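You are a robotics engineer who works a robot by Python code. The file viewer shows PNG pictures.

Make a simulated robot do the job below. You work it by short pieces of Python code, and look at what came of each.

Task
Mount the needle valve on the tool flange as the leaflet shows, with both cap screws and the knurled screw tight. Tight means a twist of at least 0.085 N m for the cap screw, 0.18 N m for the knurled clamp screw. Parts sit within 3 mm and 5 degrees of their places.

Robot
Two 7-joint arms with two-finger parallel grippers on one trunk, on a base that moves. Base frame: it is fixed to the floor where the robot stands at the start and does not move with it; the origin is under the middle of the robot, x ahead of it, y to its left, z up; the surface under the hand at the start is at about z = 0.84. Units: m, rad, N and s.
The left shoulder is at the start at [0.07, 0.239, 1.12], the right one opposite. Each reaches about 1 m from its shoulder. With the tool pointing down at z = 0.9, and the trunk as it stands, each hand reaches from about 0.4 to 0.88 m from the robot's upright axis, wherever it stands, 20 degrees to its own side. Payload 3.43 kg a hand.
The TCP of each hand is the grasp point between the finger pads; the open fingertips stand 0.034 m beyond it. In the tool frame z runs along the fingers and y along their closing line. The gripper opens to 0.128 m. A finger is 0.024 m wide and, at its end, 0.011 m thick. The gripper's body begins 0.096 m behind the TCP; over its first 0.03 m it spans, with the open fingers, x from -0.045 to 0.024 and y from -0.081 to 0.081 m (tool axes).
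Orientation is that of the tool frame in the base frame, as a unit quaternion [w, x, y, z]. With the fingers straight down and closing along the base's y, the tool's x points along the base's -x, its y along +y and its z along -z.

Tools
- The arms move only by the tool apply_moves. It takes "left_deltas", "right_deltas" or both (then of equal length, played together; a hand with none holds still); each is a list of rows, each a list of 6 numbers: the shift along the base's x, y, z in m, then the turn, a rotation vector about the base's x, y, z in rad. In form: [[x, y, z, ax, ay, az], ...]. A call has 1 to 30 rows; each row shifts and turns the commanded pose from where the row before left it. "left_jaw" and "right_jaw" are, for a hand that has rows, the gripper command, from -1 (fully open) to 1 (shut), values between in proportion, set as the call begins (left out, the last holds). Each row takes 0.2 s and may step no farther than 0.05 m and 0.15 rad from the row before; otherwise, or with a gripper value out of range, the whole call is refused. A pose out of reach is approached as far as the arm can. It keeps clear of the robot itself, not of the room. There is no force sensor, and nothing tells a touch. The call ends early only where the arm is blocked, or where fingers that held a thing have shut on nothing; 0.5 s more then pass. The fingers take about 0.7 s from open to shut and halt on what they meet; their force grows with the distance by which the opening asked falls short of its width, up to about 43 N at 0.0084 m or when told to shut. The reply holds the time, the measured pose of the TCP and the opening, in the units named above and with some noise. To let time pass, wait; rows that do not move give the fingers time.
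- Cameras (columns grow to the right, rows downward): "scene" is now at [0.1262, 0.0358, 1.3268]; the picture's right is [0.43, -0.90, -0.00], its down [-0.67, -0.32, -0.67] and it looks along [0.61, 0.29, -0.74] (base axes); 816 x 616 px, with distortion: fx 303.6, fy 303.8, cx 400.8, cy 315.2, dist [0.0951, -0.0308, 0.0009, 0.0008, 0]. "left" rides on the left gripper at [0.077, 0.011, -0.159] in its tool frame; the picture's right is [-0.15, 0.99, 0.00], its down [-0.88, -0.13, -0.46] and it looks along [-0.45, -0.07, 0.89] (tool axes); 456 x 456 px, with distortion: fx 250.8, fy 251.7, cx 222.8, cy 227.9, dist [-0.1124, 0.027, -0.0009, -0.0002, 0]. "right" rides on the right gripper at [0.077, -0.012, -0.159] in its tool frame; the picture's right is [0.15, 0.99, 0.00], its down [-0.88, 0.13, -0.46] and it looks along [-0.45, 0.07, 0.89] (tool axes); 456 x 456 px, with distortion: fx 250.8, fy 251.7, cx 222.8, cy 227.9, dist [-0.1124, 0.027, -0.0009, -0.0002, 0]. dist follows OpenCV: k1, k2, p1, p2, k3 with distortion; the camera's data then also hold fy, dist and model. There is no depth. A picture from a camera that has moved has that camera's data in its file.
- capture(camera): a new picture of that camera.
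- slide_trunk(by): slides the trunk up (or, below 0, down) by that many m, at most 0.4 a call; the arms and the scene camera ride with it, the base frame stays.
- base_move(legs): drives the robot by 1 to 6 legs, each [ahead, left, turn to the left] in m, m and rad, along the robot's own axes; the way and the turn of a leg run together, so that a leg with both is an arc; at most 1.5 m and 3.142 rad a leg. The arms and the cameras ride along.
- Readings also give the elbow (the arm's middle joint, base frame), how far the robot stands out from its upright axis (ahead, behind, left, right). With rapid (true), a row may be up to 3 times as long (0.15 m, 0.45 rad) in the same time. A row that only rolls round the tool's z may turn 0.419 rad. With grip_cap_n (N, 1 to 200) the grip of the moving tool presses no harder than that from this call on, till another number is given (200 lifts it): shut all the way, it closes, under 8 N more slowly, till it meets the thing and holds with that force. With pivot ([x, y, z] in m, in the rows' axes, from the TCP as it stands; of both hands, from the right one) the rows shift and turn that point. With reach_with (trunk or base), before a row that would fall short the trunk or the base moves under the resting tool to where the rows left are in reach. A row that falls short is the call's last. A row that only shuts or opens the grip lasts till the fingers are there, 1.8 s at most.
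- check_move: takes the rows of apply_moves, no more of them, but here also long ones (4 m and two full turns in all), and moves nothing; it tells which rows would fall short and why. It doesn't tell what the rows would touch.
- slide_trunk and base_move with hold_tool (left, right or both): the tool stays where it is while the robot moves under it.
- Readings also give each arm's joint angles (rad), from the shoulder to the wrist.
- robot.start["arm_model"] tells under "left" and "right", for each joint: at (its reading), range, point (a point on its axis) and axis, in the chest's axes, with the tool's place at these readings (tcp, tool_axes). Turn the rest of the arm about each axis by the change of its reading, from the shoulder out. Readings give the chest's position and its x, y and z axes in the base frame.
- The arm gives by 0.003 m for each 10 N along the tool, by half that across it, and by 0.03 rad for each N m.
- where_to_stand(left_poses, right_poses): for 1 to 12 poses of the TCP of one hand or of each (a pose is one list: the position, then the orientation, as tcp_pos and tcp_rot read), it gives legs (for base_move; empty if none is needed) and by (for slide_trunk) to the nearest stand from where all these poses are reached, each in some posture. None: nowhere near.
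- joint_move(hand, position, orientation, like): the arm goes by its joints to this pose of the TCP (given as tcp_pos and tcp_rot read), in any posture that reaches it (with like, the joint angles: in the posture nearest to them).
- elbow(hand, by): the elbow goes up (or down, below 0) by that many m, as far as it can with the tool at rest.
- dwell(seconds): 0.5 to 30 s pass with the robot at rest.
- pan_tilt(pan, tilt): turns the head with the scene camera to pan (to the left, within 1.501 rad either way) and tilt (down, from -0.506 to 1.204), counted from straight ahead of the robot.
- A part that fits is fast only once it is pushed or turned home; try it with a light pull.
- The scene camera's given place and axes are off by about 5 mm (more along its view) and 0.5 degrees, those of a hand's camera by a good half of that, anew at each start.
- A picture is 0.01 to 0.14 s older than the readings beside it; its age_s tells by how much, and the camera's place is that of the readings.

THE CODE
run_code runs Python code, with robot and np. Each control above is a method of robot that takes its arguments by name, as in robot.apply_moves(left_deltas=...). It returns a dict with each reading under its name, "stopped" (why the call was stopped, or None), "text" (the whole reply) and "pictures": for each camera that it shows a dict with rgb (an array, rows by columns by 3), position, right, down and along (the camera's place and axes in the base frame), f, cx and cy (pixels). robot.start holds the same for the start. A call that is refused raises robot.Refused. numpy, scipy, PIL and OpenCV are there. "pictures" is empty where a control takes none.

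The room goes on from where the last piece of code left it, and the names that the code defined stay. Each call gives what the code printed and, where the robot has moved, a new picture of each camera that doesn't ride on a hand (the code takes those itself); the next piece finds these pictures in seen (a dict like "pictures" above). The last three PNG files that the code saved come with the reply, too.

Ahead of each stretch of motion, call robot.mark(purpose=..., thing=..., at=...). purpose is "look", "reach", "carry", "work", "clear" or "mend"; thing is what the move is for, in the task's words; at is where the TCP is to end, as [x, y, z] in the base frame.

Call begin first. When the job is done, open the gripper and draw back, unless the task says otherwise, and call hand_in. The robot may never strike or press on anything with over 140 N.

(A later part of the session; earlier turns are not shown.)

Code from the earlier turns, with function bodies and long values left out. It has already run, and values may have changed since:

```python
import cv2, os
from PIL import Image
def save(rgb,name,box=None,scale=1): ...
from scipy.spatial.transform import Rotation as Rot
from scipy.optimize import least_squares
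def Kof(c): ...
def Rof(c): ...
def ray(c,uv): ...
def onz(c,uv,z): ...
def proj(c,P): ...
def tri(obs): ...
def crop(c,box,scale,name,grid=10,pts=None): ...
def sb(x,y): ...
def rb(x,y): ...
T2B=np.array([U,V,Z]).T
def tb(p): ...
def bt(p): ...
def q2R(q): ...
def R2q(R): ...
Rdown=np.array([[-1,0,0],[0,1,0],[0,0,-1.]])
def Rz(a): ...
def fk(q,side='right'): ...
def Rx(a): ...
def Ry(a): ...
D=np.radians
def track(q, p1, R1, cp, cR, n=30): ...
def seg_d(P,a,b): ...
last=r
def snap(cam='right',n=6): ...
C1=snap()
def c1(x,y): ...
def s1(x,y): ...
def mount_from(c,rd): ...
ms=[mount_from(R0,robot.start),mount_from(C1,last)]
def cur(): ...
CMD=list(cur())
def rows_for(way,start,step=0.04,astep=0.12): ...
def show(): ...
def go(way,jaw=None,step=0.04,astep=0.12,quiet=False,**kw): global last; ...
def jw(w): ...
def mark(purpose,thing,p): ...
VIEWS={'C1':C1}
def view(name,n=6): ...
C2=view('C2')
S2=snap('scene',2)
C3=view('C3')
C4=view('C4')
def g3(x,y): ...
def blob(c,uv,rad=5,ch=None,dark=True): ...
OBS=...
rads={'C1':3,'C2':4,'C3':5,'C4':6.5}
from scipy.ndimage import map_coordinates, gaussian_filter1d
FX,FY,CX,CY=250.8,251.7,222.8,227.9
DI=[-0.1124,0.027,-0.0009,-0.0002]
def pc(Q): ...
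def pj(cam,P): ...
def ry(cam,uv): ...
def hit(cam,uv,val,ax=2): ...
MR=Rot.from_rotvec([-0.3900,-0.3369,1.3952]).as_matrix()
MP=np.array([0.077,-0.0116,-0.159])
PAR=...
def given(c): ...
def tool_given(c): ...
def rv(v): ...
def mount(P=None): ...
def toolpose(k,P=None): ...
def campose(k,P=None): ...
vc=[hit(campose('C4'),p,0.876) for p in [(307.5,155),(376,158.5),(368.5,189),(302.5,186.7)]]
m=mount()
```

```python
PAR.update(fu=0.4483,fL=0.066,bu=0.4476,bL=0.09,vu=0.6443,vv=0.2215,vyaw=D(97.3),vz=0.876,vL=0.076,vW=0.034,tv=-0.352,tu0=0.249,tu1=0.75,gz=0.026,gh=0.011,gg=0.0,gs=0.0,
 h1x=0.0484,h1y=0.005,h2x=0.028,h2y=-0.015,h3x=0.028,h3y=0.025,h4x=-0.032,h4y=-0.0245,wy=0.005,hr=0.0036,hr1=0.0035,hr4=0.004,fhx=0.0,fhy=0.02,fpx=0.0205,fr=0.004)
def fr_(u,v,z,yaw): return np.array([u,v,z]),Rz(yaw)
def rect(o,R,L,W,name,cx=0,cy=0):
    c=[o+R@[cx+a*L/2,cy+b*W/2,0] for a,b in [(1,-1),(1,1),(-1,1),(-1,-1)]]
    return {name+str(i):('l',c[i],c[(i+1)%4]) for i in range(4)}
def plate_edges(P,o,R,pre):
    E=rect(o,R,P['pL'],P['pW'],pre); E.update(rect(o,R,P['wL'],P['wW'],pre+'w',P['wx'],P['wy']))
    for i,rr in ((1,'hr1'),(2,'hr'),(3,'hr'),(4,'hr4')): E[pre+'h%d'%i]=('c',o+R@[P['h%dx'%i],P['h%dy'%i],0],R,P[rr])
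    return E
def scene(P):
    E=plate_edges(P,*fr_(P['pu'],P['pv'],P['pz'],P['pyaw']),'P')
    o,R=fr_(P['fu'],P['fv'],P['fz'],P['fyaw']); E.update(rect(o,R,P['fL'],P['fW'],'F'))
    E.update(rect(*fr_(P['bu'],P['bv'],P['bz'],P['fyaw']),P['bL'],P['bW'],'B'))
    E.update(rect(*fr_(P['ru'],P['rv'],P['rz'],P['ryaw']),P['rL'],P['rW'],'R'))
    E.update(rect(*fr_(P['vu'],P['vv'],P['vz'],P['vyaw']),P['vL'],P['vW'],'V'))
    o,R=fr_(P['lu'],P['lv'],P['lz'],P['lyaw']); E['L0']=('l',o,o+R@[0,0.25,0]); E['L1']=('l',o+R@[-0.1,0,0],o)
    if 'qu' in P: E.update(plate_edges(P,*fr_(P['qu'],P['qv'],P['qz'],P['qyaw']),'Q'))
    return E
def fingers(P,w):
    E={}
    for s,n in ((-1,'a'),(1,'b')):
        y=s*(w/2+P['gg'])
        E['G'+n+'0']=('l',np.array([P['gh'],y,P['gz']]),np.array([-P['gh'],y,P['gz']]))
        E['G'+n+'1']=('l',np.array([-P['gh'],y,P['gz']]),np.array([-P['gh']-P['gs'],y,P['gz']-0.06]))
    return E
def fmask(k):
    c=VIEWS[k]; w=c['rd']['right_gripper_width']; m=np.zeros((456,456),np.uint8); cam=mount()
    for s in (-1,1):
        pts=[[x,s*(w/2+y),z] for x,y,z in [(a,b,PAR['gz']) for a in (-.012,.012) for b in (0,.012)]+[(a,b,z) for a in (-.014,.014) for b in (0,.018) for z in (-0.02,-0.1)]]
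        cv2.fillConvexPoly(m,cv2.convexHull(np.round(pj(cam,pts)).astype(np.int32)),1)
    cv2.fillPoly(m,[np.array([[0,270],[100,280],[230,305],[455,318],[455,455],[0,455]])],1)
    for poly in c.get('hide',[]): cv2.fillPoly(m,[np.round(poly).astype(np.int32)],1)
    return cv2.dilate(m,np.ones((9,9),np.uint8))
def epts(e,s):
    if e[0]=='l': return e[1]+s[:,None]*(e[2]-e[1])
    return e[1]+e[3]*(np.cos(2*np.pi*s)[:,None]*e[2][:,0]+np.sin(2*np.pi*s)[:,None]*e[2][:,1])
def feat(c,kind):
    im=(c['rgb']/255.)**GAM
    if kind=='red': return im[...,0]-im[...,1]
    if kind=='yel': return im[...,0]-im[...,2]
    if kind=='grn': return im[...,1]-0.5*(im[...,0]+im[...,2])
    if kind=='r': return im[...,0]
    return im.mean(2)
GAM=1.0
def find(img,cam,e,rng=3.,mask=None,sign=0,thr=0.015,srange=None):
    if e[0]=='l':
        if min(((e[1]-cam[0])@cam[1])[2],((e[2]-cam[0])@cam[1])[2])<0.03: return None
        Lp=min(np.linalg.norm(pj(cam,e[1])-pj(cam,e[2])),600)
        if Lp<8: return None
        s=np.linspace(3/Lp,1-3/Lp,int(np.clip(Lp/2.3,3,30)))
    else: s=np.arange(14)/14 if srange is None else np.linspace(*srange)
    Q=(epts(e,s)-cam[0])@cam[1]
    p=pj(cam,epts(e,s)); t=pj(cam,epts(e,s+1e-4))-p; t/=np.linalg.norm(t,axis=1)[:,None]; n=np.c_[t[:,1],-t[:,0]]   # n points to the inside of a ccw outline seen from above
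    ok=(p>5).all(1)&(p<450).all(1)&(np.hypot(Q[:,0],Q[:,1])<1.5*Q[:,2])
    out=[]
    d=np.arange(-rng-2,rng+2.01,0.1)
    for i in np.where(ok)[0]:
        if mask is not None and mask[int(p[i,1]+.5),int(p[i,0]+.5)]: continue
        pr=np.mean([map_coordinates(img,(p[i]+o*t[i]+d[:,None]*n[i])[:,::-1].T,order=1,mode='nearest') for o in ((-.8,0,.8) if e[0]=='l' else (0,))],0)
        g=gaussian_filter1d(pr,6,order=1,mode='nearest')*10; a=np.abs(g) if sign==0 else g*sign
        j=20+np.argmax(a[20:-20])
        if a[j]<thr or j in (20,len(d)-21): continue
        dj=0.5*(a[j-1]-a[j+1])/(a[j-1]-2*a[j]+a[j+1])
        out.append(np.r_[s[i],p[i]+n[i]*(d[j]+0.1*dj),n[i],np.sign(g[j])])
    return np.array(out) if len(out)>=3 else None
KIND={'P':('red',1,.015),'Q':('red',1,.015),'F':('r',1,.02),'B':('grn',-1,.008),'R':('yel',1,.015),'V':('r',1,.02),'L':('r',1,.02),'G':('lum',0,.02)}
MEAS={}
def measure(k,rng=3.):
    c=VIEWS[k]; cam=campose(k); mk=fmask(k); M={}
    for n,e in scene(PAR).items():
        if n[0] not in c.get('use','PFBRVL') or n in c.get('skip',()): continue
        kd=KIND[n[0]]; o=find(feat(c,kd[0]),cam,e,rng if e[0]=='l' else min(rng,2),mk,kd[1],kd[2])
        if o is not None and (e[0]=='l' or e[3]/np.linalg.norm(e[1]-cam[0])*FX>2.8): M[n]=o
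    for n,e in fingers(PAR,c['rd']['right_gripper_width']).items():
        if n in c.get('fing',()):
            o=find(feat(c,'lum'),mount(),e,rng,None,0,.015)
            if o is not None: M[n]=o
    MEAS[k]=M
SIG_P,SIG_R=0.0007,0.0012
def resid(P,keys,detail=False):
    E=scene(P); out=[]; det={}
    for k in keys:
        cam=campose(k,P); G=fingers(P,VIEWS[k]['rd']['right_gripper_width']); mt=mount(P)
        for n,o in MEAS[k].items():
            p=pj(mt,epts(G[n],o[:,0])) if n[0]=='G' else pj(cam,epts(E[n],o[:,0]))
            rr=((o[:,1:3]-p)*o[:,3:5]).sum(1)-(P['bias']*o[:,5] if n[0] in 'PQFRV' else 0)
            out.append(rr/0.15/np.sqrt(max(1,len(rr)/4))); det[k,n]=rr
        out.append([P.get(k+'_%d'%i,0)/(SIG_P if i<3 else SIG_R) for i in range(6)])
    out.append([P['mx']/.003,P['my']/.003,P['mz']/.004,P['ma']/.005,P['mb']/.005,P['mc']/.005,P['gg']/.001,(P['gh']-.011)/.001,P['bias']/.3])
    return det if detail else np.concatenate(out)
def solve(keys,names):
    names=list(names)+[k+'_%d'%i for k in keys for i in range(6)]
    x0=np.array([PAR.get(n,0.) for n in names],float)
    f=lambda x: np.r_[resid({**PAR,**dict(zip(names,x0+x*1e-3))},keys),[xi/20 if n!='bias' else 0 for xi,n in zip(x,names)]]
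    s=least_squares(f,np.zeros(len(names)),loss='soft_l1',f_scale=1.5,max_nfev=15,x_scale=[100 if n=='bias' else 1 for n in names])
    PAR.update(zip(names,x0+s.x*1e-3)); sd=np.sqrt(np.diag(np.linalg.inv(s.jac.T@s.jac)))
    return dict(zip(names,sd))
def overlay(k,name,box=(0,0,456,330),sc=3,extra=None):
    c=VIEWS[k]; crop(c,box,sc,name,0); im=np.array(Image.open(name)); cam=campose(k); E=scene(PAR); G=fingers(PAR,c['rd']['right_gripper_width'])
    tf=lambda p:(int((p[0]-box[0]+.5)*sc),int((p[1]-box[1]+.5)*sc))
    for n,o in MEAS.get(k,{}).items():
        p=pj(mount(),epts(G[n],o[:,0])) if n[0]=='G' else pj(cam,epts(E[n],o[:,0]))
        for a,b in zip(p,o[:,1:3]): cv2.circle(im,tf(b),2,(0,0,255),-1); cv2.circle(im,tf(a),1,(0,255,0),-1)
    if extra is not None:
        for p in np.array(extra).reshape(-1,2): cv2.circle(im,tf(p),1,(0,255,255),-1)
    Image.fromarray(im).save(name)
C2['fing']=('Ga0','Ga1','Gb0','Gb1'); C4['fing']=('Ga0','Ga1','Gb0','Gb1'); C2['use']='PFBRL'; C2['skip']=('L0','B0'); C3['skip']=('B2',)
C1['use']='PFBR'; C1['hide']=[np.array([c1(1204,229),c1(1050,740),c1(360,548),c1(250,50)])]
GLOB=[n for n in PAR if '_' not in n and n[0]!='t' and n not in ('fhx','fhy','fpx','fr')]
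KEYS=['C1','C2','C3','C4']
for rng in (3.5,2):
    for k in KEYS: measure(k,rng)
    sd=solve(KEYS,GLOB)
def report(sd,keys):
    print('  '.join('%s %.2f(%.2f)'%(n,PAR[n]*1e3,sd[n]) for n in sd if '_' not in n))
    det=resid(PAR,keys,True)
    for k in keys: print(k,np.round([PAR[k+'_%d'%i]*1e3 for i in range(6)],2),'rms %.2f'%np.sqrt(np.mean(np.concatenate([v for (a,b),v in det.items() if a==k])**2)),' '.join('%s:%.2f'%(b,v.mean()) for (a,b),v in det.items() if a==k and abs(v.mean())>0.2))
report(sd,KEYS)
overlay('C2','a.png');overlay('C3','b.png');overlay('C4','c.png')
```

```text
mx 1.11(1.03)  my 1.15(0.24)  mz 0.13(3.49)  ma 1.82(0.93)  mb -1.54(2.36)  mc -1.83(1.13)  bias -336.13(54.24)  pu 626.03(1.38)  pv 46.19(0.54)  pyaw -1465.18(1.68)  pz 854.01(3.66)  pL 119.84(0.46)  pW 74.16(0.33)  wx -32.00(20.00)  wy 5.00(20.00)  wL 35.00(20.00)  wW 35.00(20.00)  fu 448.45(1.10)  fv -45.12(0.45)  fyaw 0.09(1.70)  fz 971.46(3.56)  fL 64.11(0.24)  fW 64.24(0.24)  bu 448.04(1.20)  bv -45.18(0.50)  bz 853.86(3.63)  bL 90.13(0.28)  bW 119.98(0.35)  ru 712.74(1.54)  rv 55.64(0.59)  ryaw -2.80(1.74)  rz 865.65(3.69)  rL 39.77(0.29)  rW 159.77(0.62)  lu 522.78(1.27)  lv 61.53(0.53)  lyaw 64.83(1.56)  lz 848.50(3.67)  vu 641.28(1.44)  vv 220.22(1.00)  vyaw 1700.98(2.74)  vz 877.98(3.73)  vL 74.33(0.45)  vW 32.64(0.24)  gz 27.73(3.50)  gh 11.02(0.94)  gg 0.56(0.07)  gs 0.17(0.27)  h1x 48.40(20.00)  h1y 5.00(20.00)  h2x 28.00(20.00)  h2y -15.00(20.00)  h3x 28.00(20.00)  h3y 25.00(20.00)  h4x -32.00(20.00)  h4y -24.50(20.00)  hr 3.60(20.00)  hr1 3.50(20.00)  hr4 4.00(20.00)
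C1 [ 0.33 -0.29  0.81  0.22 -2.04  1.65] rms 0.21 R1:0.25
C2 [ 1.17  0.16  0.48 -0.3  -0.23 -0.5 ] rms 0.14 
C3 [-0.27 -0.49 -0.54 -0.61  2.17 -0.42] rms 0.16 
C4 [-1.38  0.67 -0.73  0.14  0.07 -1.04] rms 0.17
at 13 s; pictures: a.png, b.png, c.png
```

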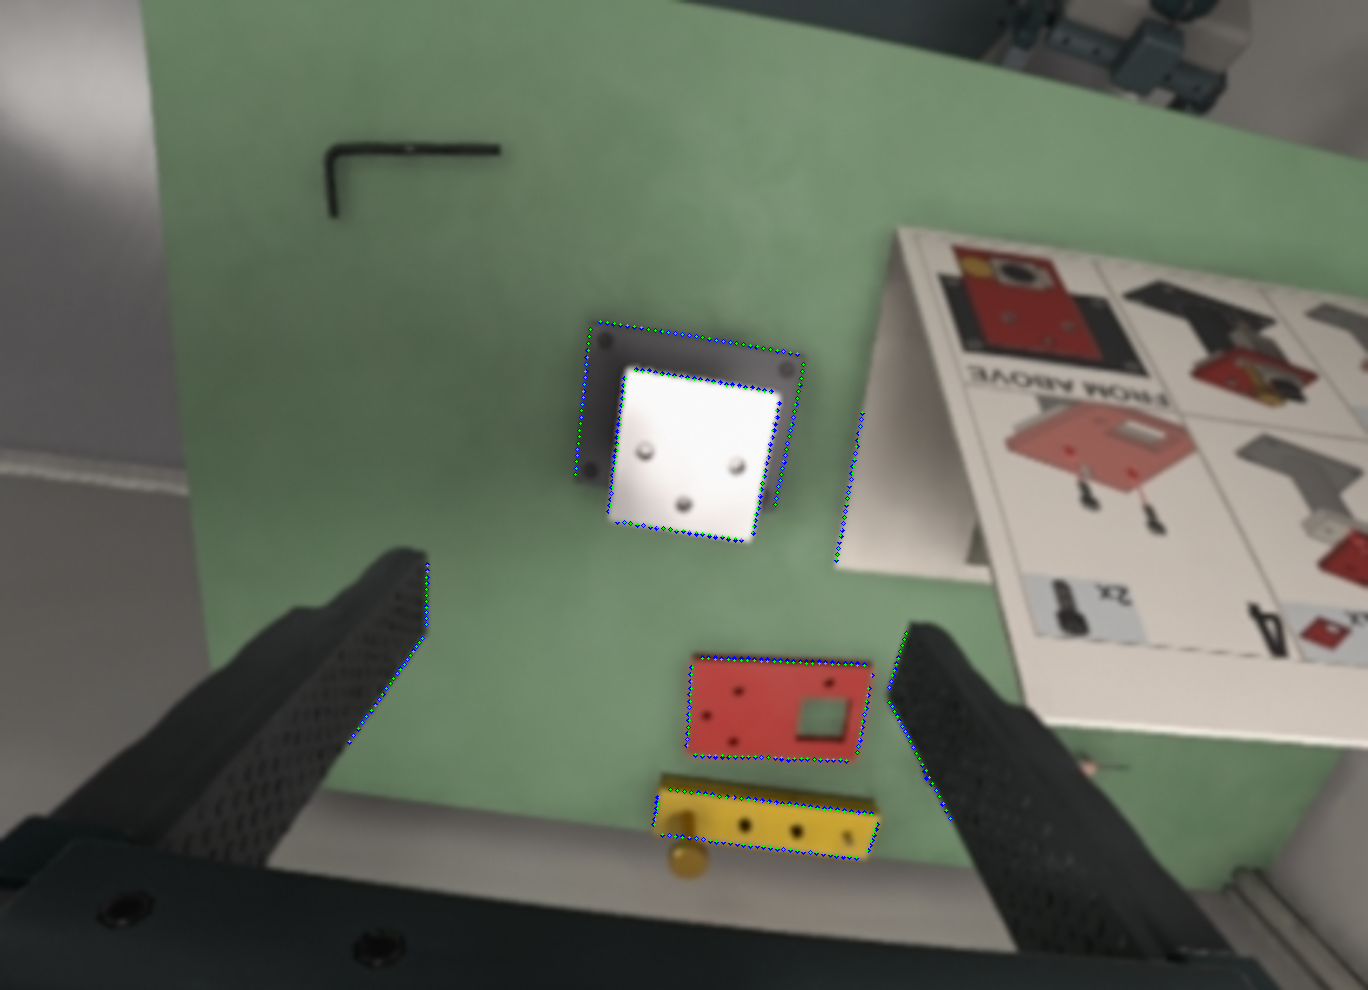

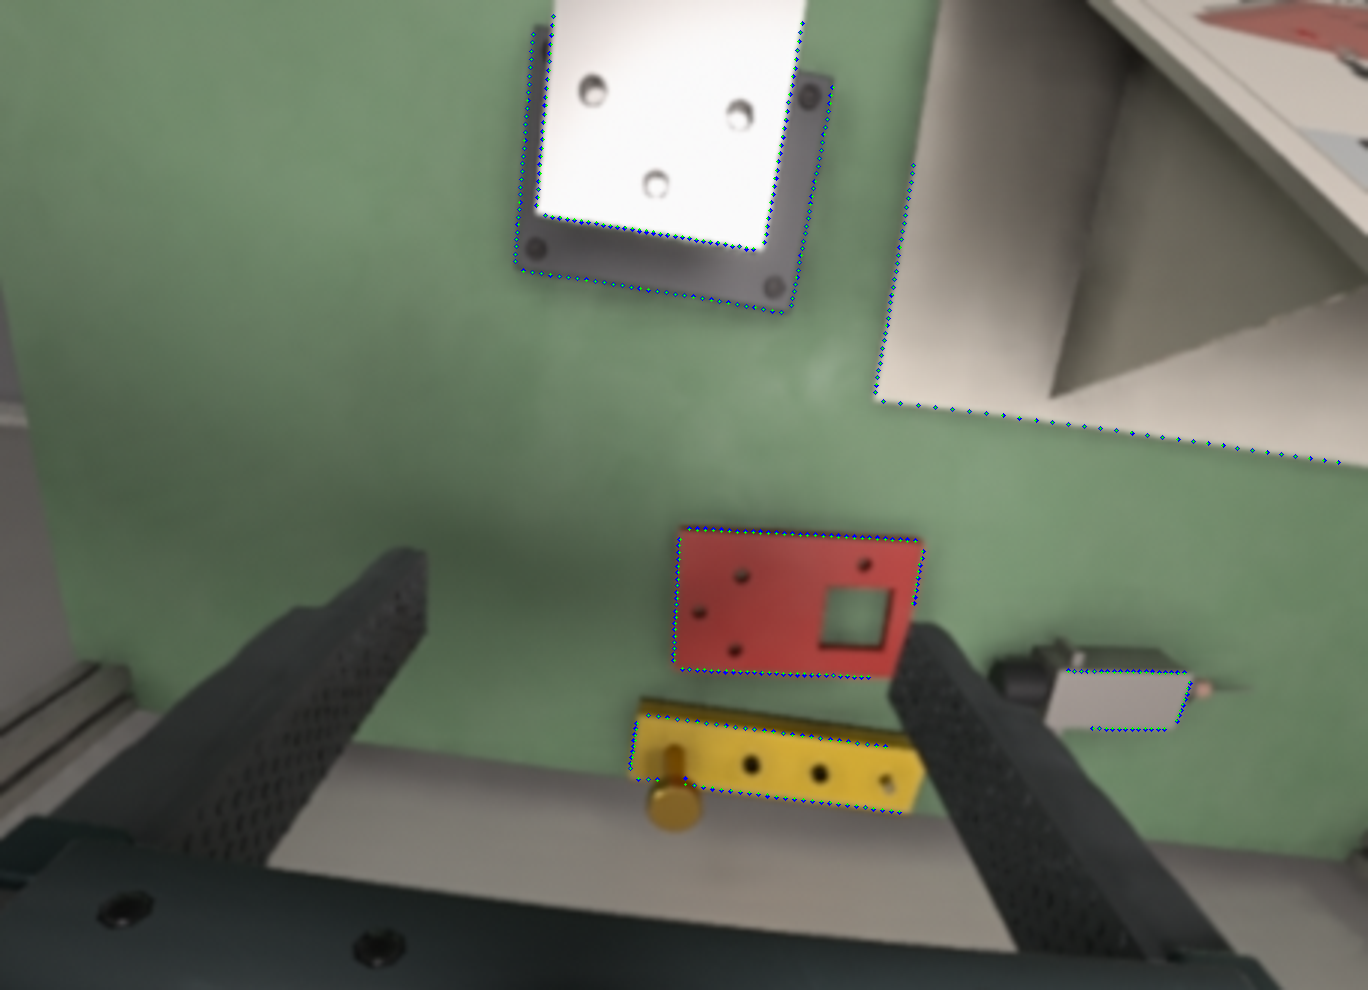

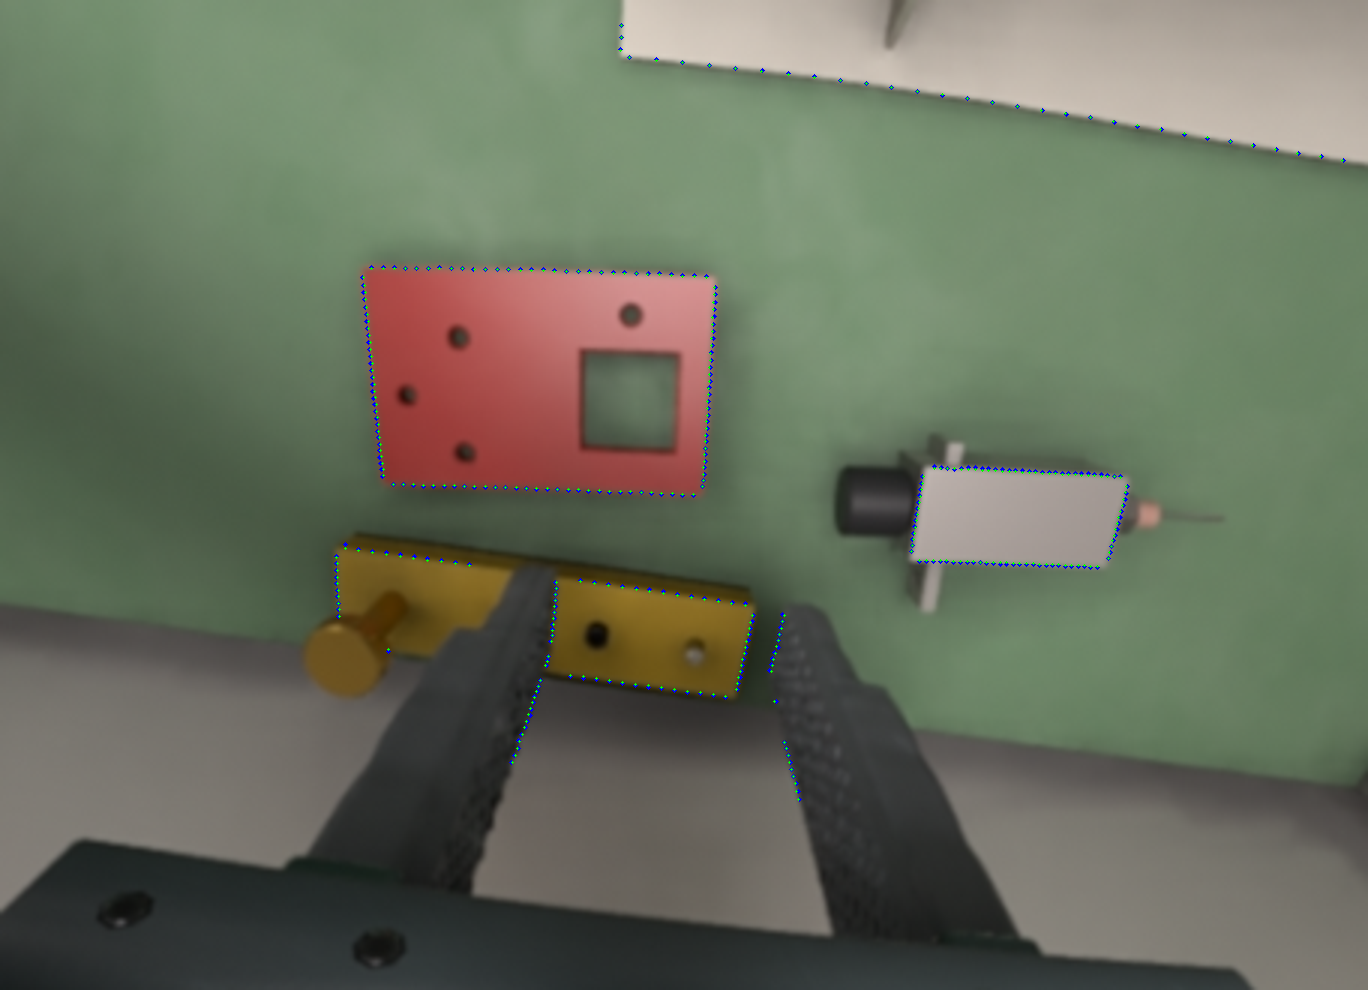

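```python
GAM=2.2
KIND={'P':('red',1,.004),'Q':('red',1,.004),'F':('r',1,.006),'B':('grn',-1,.002),'R':('yel',1,.004),'V':('r',1,.006),'L':('r',1,.006)}
def measure(k,rng=3.):
    c=VIEWS[k]; cam=campose(k); mk=fmask(k); M={}; F={}
    for n,e in scene(PAR).items():
        if n[0] not in c.get('use','PFBRVL') or n in c.get('skip',()): continue
        kd=KIND[n[0]]
        if kd[0] not in F: F[kd[0]]=feat(c,kd[0])
        o=find(F[kd[0]],cam,e,rng if e[0]=='l' else min(rng,2),mk,kd[1]*(-1 if n[1] in 'wh' else 1),kd[2])
        if o is not None and (e[0]=='l' or e[3]/np.linalg.norm(e[1]-cam[0])*FX>2.6): M[n]=o
    for n,e in fingers(PAR,c['rd']['right_gripper_width']).items():
        if n in c.get('fing',()):
            o=find(feat(c,'lum'),mount(),e,rng,None,0,.004)
            if o is not None: M[n]=o
    MEAS[k]=M
dz=0.034-PAR['gz']; PAR['gz']=0.034; PAR['mz']+=dz
for n in ('pz','fz','bz','rz','lz','vz'): PAR[n]-=dz
GLOB.remove('gz'); PAR['bias']=0
for rng in (2.5,2):
    for k in KEYS: measure(k,rng)
    sd=solve(KEYS,GLOB)
report(sd,KEYS)
P_=dict(PAR)
for sc_ in (0.98,0.99,1.01,1.02,1.03,1.0):
    FX,FY=250.8*sc_,251.7*sc_; solve(KEYS,GLOB); print(sc_,np.sum(np.minimum(resid(PAR,KEYS)**2,16)),PAR['mz'],PAR['pz'],PAR['fz'],PAR['rL'])
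```

```text
mx 1.50(1.04)  my 0.87(0.25)  mz 5.48(0.33)  ma 1.58(0.94)  mb -0.86(2.33)  mc -3.55(1.18)  bias -10.11(39.75)  pu 626.25(1.27)  pv 46.49(0.61)  pyaw -1464.64(1.69)  pz 849.23(1.16)  pL 120.44(0.39)  pW 73.89(0.28)  wx -32.11(0.11)  wy 4.77(0.07)  wL 35.39(0.16)  wW 35.21(0.16)  fu 448.07(1.07)  fv -45.19(0.47)  fyaw 0.50(1.78)  fz 965.11(0.90)  fL 64.52(0.22)  fW 64.61(0.22)  bu 447.45(1.15)  bv -45.32(0.52)  bz 846.21(1.27)  bL 92.34(0.29)  bW 122.03(0.35)  ru 713.24(1.39)  rv 56.14(0.67)  ryaw -0.10(1.75)  rz 859.65(1.22)  rL 39.88(0.24)  rW 160.37(0.54)  lu 522.41(1.19)  lv 61.95(0.59)  lyaw 66.69(1.62)  lz 843.09(1.25)  vu 641.23(1.30)  vv 221.41(0.99)  vyaw 1702.60(2.72)  vz 872.17(1.26)  vL 74.57(0.35)  vW 33.06(0.21)  gh 10.97(0.94)  gg 0.59(0.07)  gs 0.17(0.27)  h1x 47.72(0.19)  h1y 4.83(0.14)  h2x 28.03(0.14)  h2y -15.19(0.12)  h3x 27.85(0.16)  h3y 24.72(0.16)  h4x -32.11(0.16)  h4y -24.15(0.14)  hr 3.94(0.07)  hr1 3.57(0.09)  hr4 3.91(0.09)
C1 [-0.36 -0.67 -0.45  0.78 -3.84  2.79] rms 0.30 B0:-0.44 B2:-0.32
C2 [ 0.99  0.    1.25 -0.25 -0.34 -1.83] rms 0.13 
C3 [ 0.2  -0.31 -0.23 -0.59  1.64 -0.96] rms 0.13 
C4 [-0.69  1.5  -0.17 -0.54  0.84 -0.49] rms 0.16 
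0.98 414.666790462117 0.008885726836154259 0.8471752023876556 0.9627933971755783 0.04034540353927814
0.99 401.7983611479008 0.007180250104749123 0.8481491444222857 0.9639170205567947 0.04011509819633534
1.01 405.32471572861243 0.0037721595586181025 0.8502214127655529 0.9663085026034187 0.039654808643976594
1.02 417.8298564434064 0.002087276670249916 0.8512457305210271 0.9675586267333125 0.03943684707485478
1.03 427.00471801634677 0.00041284740149892703 0.8521664692134949 0.9687570810863825 0.0392337220381437
1.0 398.64912061354846 0.005477115666911306 0.8493094009222479 0.9651498179489539 0.03986848197742958
at 13 s; pictures: none, as the robot has not moved
```

```python
for k in KEYS: VIEWS[k]['use']=VIEWS[k].get('use','PFBRVL').replace('B','')
for k in KEYS: measure(k,2)
GLOB=[n for n in GLOB if n not in('bu','bv','bz','bL','bW')]
sd=solve(KEYS,GLOB)
def tri2(obs):
    A=np.zeros((3,3));b=np.zeros(3)
    for k,uv in obs.items():
        cam=campose(k); d=ry(cam,uv);M=np.eye(3)-np.outer(d,d);A+=M;b+=M@cam[0]
    P=np.linalg.solve(A,b); return P,[np.round(pj(campose(k),P)-uv,2) for k,uv in obs.items()]
print('pin',*tri2({'C3':(296,262.4),'C4':(231,218.2)}))
for n in ('sA','sB'): print(n,*tri2(OBS[n]))
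print(PAR['ru'],PAR['rv'],PAR['rz'])
def loc(name,use='PFRVL',skip=(),n=6,fing=(),hide=[],rng=(4,2)):
    c=view(name,n) if name not in VIEWS else VIEWS[name]
    c['use']=use; c['skip']=skip; c['fing']=fing; c['hide']=hide
    for g in rng: measure(name,g); sd=solve([name],[])
    p,R=toolpose(name); det=resid(PAR,[name],True)
    print(name,'tip',(p+R@[0,0,0.034])*1e3,'tcp-cmd',(p-CMD[0])*1e3,'rot-cmd',Rot.from_matrix(R@CMD[1].T).as_rotvec()*1e3,'\n   sd',np.round(list(sd.values()),2),'rms %.2f'%np.sqrt(np.mean(np.concatenate(list(det.values()))**2)),' '.join('%s:%.2f'%(b,v.mean()) for (a,b),v in det.items()))
    return p,R
print(toolpose('C4')[0]-CMD[0])
RT=Ry(D(-3.5))@Rdown
def tcp_for(tip,R): return np.array(tip)-R@[0,0,0.034]
go([(tcp_for((0.7145,0.1160,0.885),RT),RT)],jaw=jw(0.026),step=0.02)
loc('C5',fing=('Ga0','Ga1','Gb0','Gb1'))
overlay('C5','a.png'); crop(VIEWS['C5'],(150,150,290,250),10,'b.png')
```

```text
pin [0.7129 0.1156 0.8714] [array([-0.03,  0.04]), array([ 0.04, -0.06])]
sA [0.7136 0.0399 0.864 ] [array([-0.01, -0.01]), array([ 0.05, -0.03]), array([-0.05,  0.05])]
sB [0.7135 0.078  0.8641] [array([-0.08,  0.08]), array([-0.06, -0.07]), array([ 0.01, -0.05]), array([ 0.25, -0.02])]
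0.7131947323734458 0.055768897835672904 0.8618323789648403
[-0.0021 -0.0004  0.0021]
t 14.5 tcp [0.711  0.117  0.9205] err mm [-1.4012  1.0212  1.5634] rot err [-0.0026  0.0066  0.001 ] w 0.0258 
  q [1.309, 0.075, -1.578, 0.843, -1.799, 1.347, -2.178] elb [ 0.4788 -0.1326  1.2278] chest [-0.0409, 0.0068, 1.3385] stopped None
C5 tip [712.7824 116.4567 887.1506] tcp-cmd [-1.4213  0.502   2.1674] rot-cmd [-1.4589  8.7318  2.1715] 
   sd [0.06 0.06 0.08 0.58 0.88 0.25] rms 0.26 P0:-0.00 P1:0.10 P2:0.20 P3:-0.27 Pw0:0.25 Pw1:-0.13 Pw2:-0.03 Pw3:0.13 Ph1:-0.28 Ph2:0.11 Ph3:0.09 Ph4:0.17 R0:-0.07 R1:0.02 R2:-0.12 R3:0.00 V0:-0.07 V1:-0.07 V2:-0.12 V3:-0.05 Ga0:0.48 Ga1:0.65 Gb0:-0.54 Gb1:-0.08
at 15 s; pictures: scene, a.png, b.png
```

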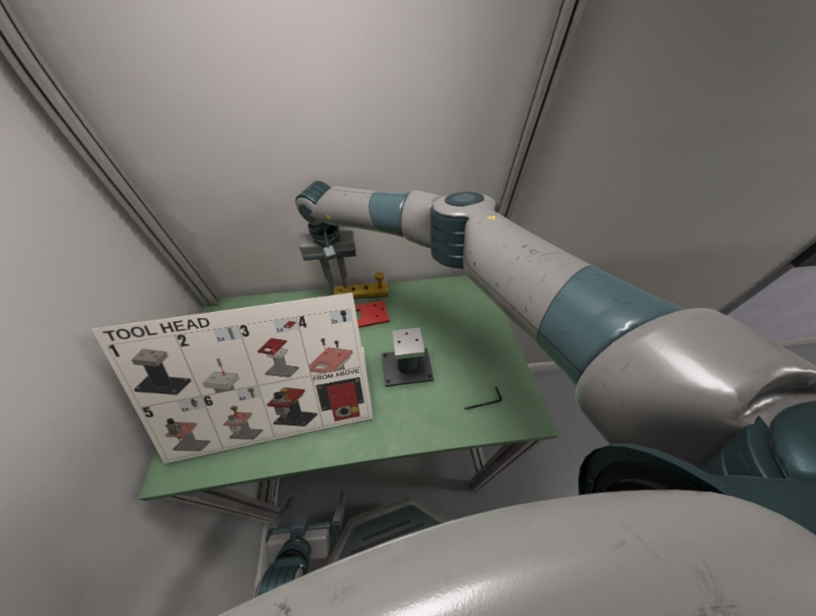

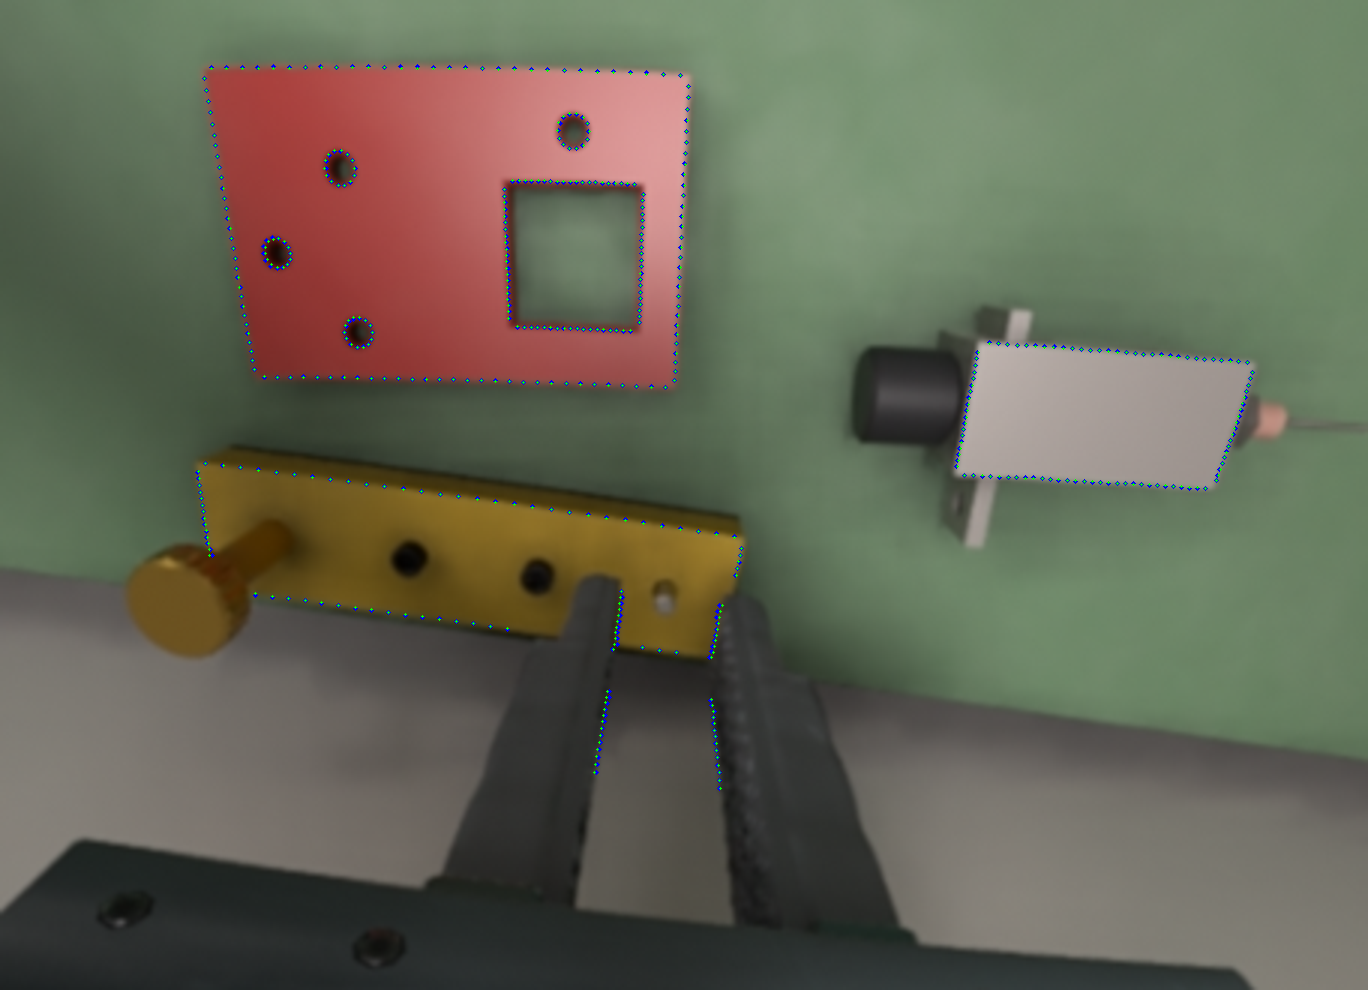

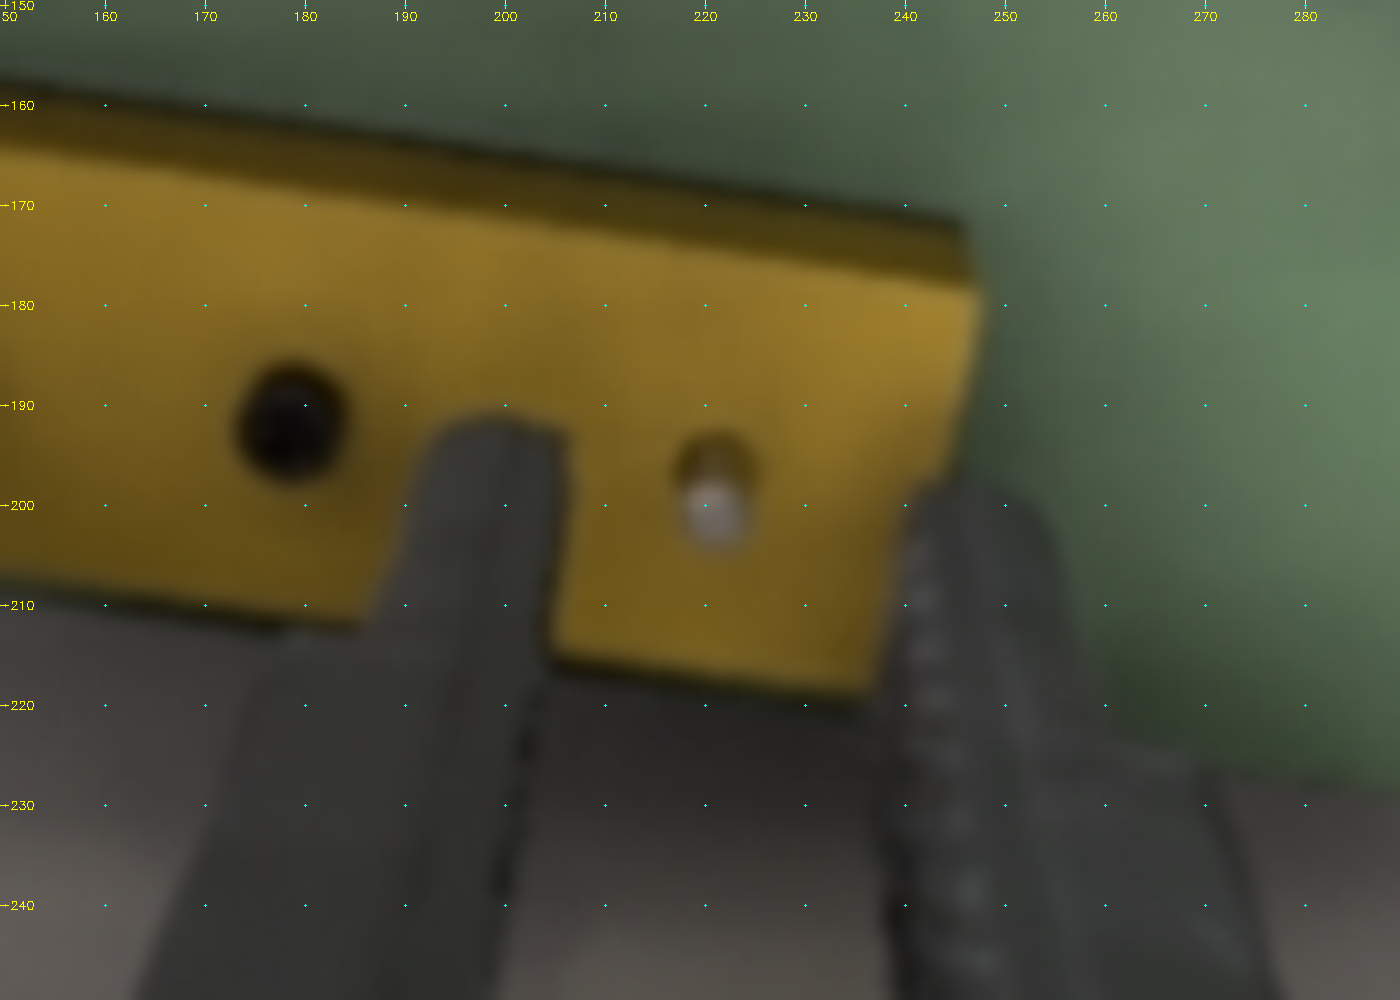

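```python
KEYS=['C1','C2','C3','C4','C5']
for rng in (2,):
    for k in KEYS: measure(k,rng)
    sd=solve(KEYS,GLOB)
report(sd,KEYS)
det=resid(PAR,KEYS,True); print({k:round(v.mean(),2) for k,v in det.items() if k[1][0]=='G'})
print('pin',*tri2({'C3':(296,262.4),'C4':(231,218.2),'C5':(221,201.2)}))
print('pin foot',hit(campose('C5'),(221.1,196.6),PAR['rz']))
OBS['sB']['C5']=blob(VIEWS['C5'],(178.6,191.7),8,0); OBS['sA']['C5']=blob(VIEWS['C5'],g3(409,558),8,0)
for n in ('sA','sB'): print(n,*tri2(OBS[n]))
p,R=toolpose('C5'); print(p+R@[0,0,.034],p-CMD[0])
```

```text
mx 1.69(1.00)  my 0.52(0.19)  mz 6.78(0.24)  ma 0.15(0.74)  mb -5.16(1.78)  mc -4.81(1.01)  bias -18.03(29.19)  pu 626.50(1.17)  pv 46.21(0.44)  pyaw -1462.84(1.33)  pz 849.88(0.93)  pL 119.66(0.31)  pW 73.61(0.20)  wx -32.03(0.09)  wy 4.87(0.05)  wL 35.16(0.11)  wW 35.12(0.11)  fu 448.89(1.05)  fv -45.39(0.42)  fyaw 1.78(2.09)  fz 964.36(0.80)  fL 64.07(0.20)  fW 64.17(0.20)  ru 712.95(1.25)  rv 56.02(0.47)  ryaw 1.95(1.39)  rz 860.81(0.96)  rL 39.80(0.16)  rW 159.49(0.42)  lu 523.24(1.13)  lv 61.43(0.44)  lyaw 68.71(1.41)  lz 843.18(1.01)  vu 641.03(1.20)  vv 220.24(0.70)  vyaw 1703.81(1.86)  vz 873.02(1.01)  vL 74.25(0.28)  vW 32.95(0.15)  gh 11.09(0.94)  gg 0.29(0.04)  gs -0.16(0.25)  h1x 47.67(0.14)  h1y 4.85(0.09)  h2x 27.72(0.10)  h2y -15.00(0.08)  h3x 27.69(0.11)  h3y 24.79(0.10)  h4x -32.02(0.11)  h4y -23.93(0.09)  hr 3.89(0.04)  hr1 3.71(0.06)  hr4 3.82(0.05)
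C1 [-0.17 -0.51  0.58 -0.86 -0.12  0.41] rms 0.30 
C2 [ 0.79 -0.23 -1.08 -0.23 -2.19 -1.01] rms 0.14 Gb1:-0.22
C3 [-0.26 -0.46 -0.85 -0.53  0.74 -0.51] rms 0.13 
C4 [-1.37  1.03  0.28 -1.01  0.49 -0.08] rms 0.17 Ga1:-0.20 Gb0:0.31
C5 [ 0.77  0.4   0.82  0.37 -0.1   0.09] rms 0.17 Ga1:0.21 Gb0:-0.30
{('C2', 'Ga0'): np.float64(-0.04), ('C2', 'Ga1'): np.float64(0.02), ('C2', 'Gb0'): np.float64(-0.07), ('C2', 'Gb1'): np.float64(-0.22), ('C4', 'Ga0'): np.float64(-0.18), ('C4', 'Ga1'): np.float64(-0.2), ('C4', 'Gb0'): np.float64(0.31), ('C4', 'Gb1'): np.float64(0.2), ('C5', 'Ga0'): np.float64(0.16), ('C5', 'Ga1'): np.float64(0.21), ('C5', 'Gb0'): np.float64(-0.3), ('C5', 'Gb1'): np.float64(0.12)}
pin [0.7128 0.1158 0.8704] [array([-0.07,  0.11]), array([0.01, 0.04]), array([ 0.12, -0.26])]
pin foot [0.7129 0.1156 0.8608]
sA [0.7131 0.0401 0.8634] [array([-0.05,  0.  ]), array([ 0.06, -0.02]), array([-0.04,  0.02]), array([ 0.11, -0.02])]
sB [0.7132 0.0782 0.8632] [array([-0.1 ,  0.09]), array([-0.07, -0.05]), array([ 0.  , -0.05]), array([ 0.21, -0.06]), array([ 0.14, -0.01])]
[0.7121 0.1166 0.887 ] [-0.0021  0.0007  0.002 ]
at 15 s; pictures: none, as the robot has not moved
```

```python
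def tipof(k): p,R=toolpose(k); return p+R@[0,0,0.034]
def nudge(d,jaw=None,step=0.01,dR=None,**kw): return go([(CMD[0]+np.array(d),CMD[1] if dR is None else dR@CMD[1])],jaw=jaw,step=step,**kw)
def grip(j,**kw):
    global last
    last=robot.apply_moves(right_deltas=[[0.]*6],right_jaw=float(j),**kw); print('width',last['right_gripper_width'],last['stopped'],last['clock']); return last
nudge(np.array([0.7129,0.1158,0.8633])-tipof('C5'))
loc('C6')
crop(VIEWS['C6'],(170,170,280,250),10,'a.png')
e=tipof('C6')-[0.7129,0.1158,0.8633]
if abs(e[1])<0.0008 and abs(e[2])<0.0015:
    grip(1); loc('C7'); crop(VIEWS['C7'],(170,170,280,250),10,'b.png')
```

```text
t 15.6 tcp [0.7114 0.1159 0.8945] err mm [-1.7851  0.7102 -0.7211] rot err [-0.0056  0.001  -0.0011] w 0.0258 
  q [1.279, 0.059, -1.59, 0.799, -1.813, 1.309, -2.196] elb [ 0.4729 -0.1283  1.2167] chest [-0.0408, 0.007, 1.3385] stopped None
C6 tip [713.102  115.1053 863.0278] tcp-cmd [-2.1289  0.105   1.7461] rot-cmd [-5.1602  1.5785 -0.0051] 
   sd [0.05 0.05 0.07 0.51 0.92 0.23] rms 0.17 P0:-0.01 P1:0.00 P2:0.08 P3:-0.10 Pw0:0.26 Pw1:0.03 Pw2:0.06 Pw3:0.12 Ph1:-0.16 Ph2:-0.05 Ph3:0.03 Ph4:0.03 R0:0.01 R2:0.01 R3:-0.13 V0:0.01 V1:-0.02 V2:0.01 V3:-0.02
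width 0.0044 None 16.7
C7 tip [713.0521 115.3712 862.8502] tcp-cmd [-2.1403  0.029   1.5708] rot-cmd [4.8681 2.712  0.7752] 
   sd [0.05 0.05 0.08 0.5  1.04 0.23] rms 0.19 P0:0.00 P1:-0.02 P2:0.10 P3:-0.09 Pw0:0.31 Pw1:-0.00 Pw2:0.02 Pw3:0.13 Ph1:0.19 Ph2:-0.06 Ph3:0.09 Ph4:0.02 R0:0.10 R1:0.17 R2:0.04 R3:-0.27 V0:-0.09 V1:-0.05 V2:0.01 V3:0.01
at 17 s; pictures: scene, a.png, b.png
```

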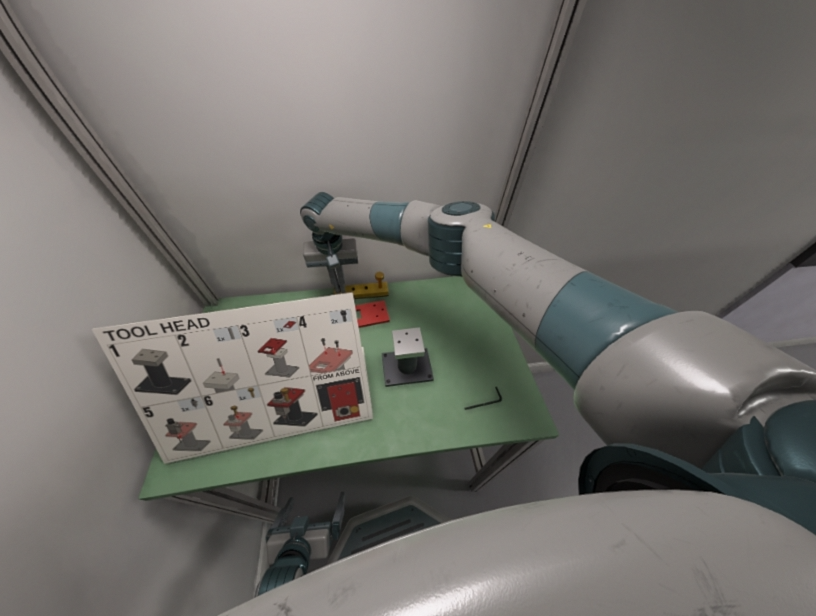

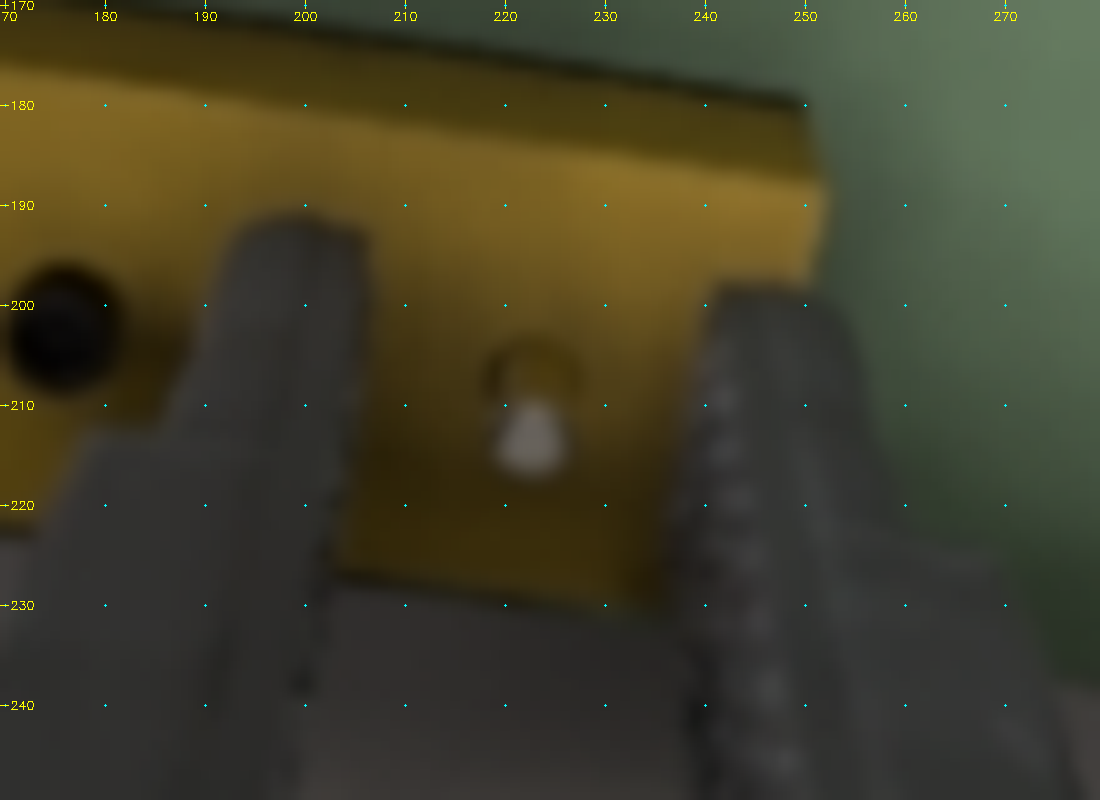

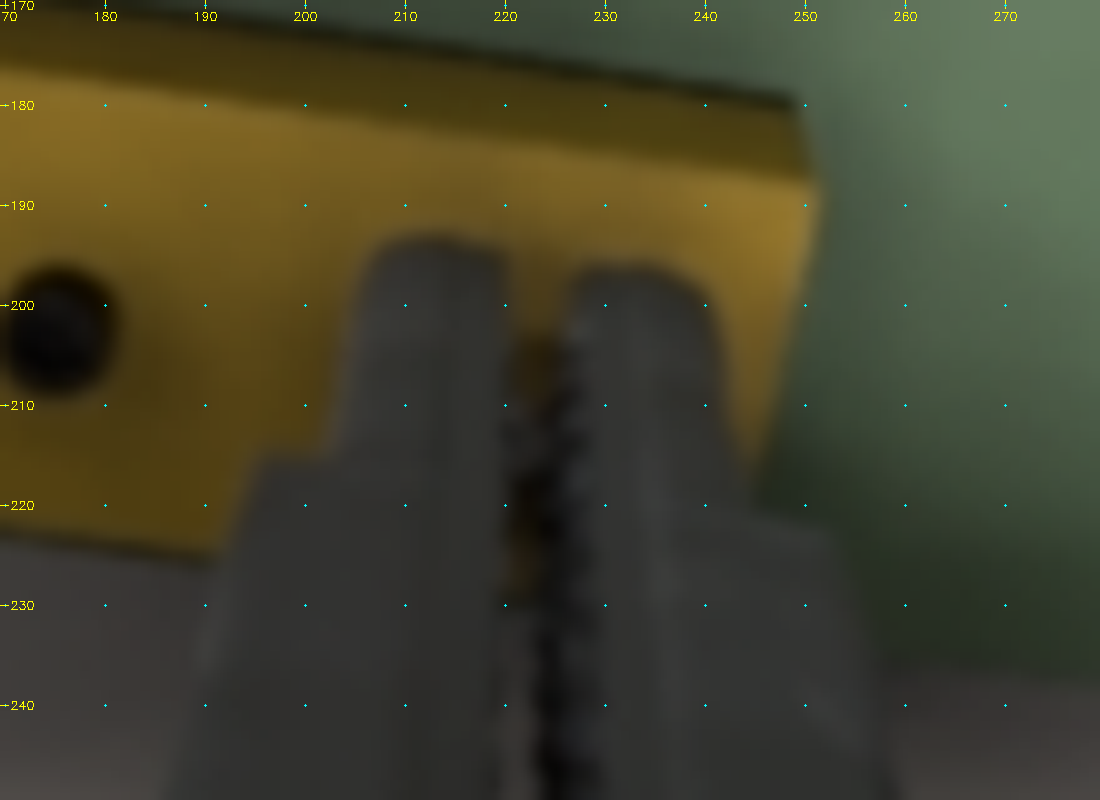

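```python
OFF=np.array([-0.0021,0.0001,0.0016])   # true tcp - commanded tcp
def cmd_for(tip,R): return tcp_for(tip,R)-OFF
def fl(x,y,z=0): return np.array([PAR['fu'],PAR['fv'],PAR['fz']])+Rz(PAR['fyaw'])@[x,y,z]
p,R=toolpose('C7'); PIN_TOP=R.T@(np.array([0.7129,0.1156,0.8704])-p); PIN_AX=R.T@[0,0,-1]; print(PIN_TOP,PIN_AX)
for n,o in {'f_pin':{'C2':g3(684,504),'C3':g3(656,184)},'f_R':{'C2':g3(645,451),'C3':g3(593,90)},'f_L':{'C2':g3(737,466),'C3':g3(740,115)}}.items():
    print(n,[hit(campose(k),uv,PAR['fz'])-fl(0,0) for k,uv in o.items()])
tgt=cmd_for(fl(0.020,0,0.030),RT)
mark('carry','dowel pin',tgt-[0,0,0.025])
p0=CMD[0].copy()
go([(p0+[0,0,0.03],RT,0.012),(p0+[-0.015,-0.02,0.07],RT),((0.62,-0.015,1.03),RT),((0.52,-0.043,1.04),RT),(tgt,RT,0.03)])
loc('C8',use='FPRL',skip=('L0',))
overlay('C8','a.png'); crop(VIEWS['C8'],(170,110,290,240),9,'b.png')
```

```text
[-0.0003  0.0003  0.0265] [ 0.0583 -0.0049  0.9983]
f_pin [array([ 0.0199, -0.0001,  0.    ]), array([ 0.0199, -0.0001,  0.    ])]
f_R [array([-0.0002, -0.0202,  0.    ]), array([-0.0001, -0.02  ,  0.    ])]
f_L [array([-0.    ,  0.0198,  0.    ]), array([-0.0002,  0.0198,  0.    ])]
t 20.5 tcp [ 0.4665 -0.0463  1.0275] err mm [-2.4261 -0.8339  0.8012] rot err [ 0.0002 -0.0001  0.0011] w 0.0044 
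  q [1.395, 0.674, -1.583, 2.183, -1.817, 1.557, -1.459] elb [ 0.4518 -0.3831  1.2775] chest [-0.0417, 0.0046, 1.3394] stopped None
C8 tip [468.5735 -46.9725 993.9941] tcp-cmd [-2.3956 -1.5116  1.2333] rot-cmd [-0.0183  0.6721 -1.801 ] 
   sd [0.08 0.08 0.26 0.77 0.7  0.57] rms 0.12 P1:-0.13 P2:-0.07 P3:-0.06 Pw1:0.28 Pw2:0.02 Pw3:0.01 F1:0.01 F2:0.02 F3:-0.01 R2:0.09 L1:-0.01
at 21 s; pictures: scene, a.png, b.png
```

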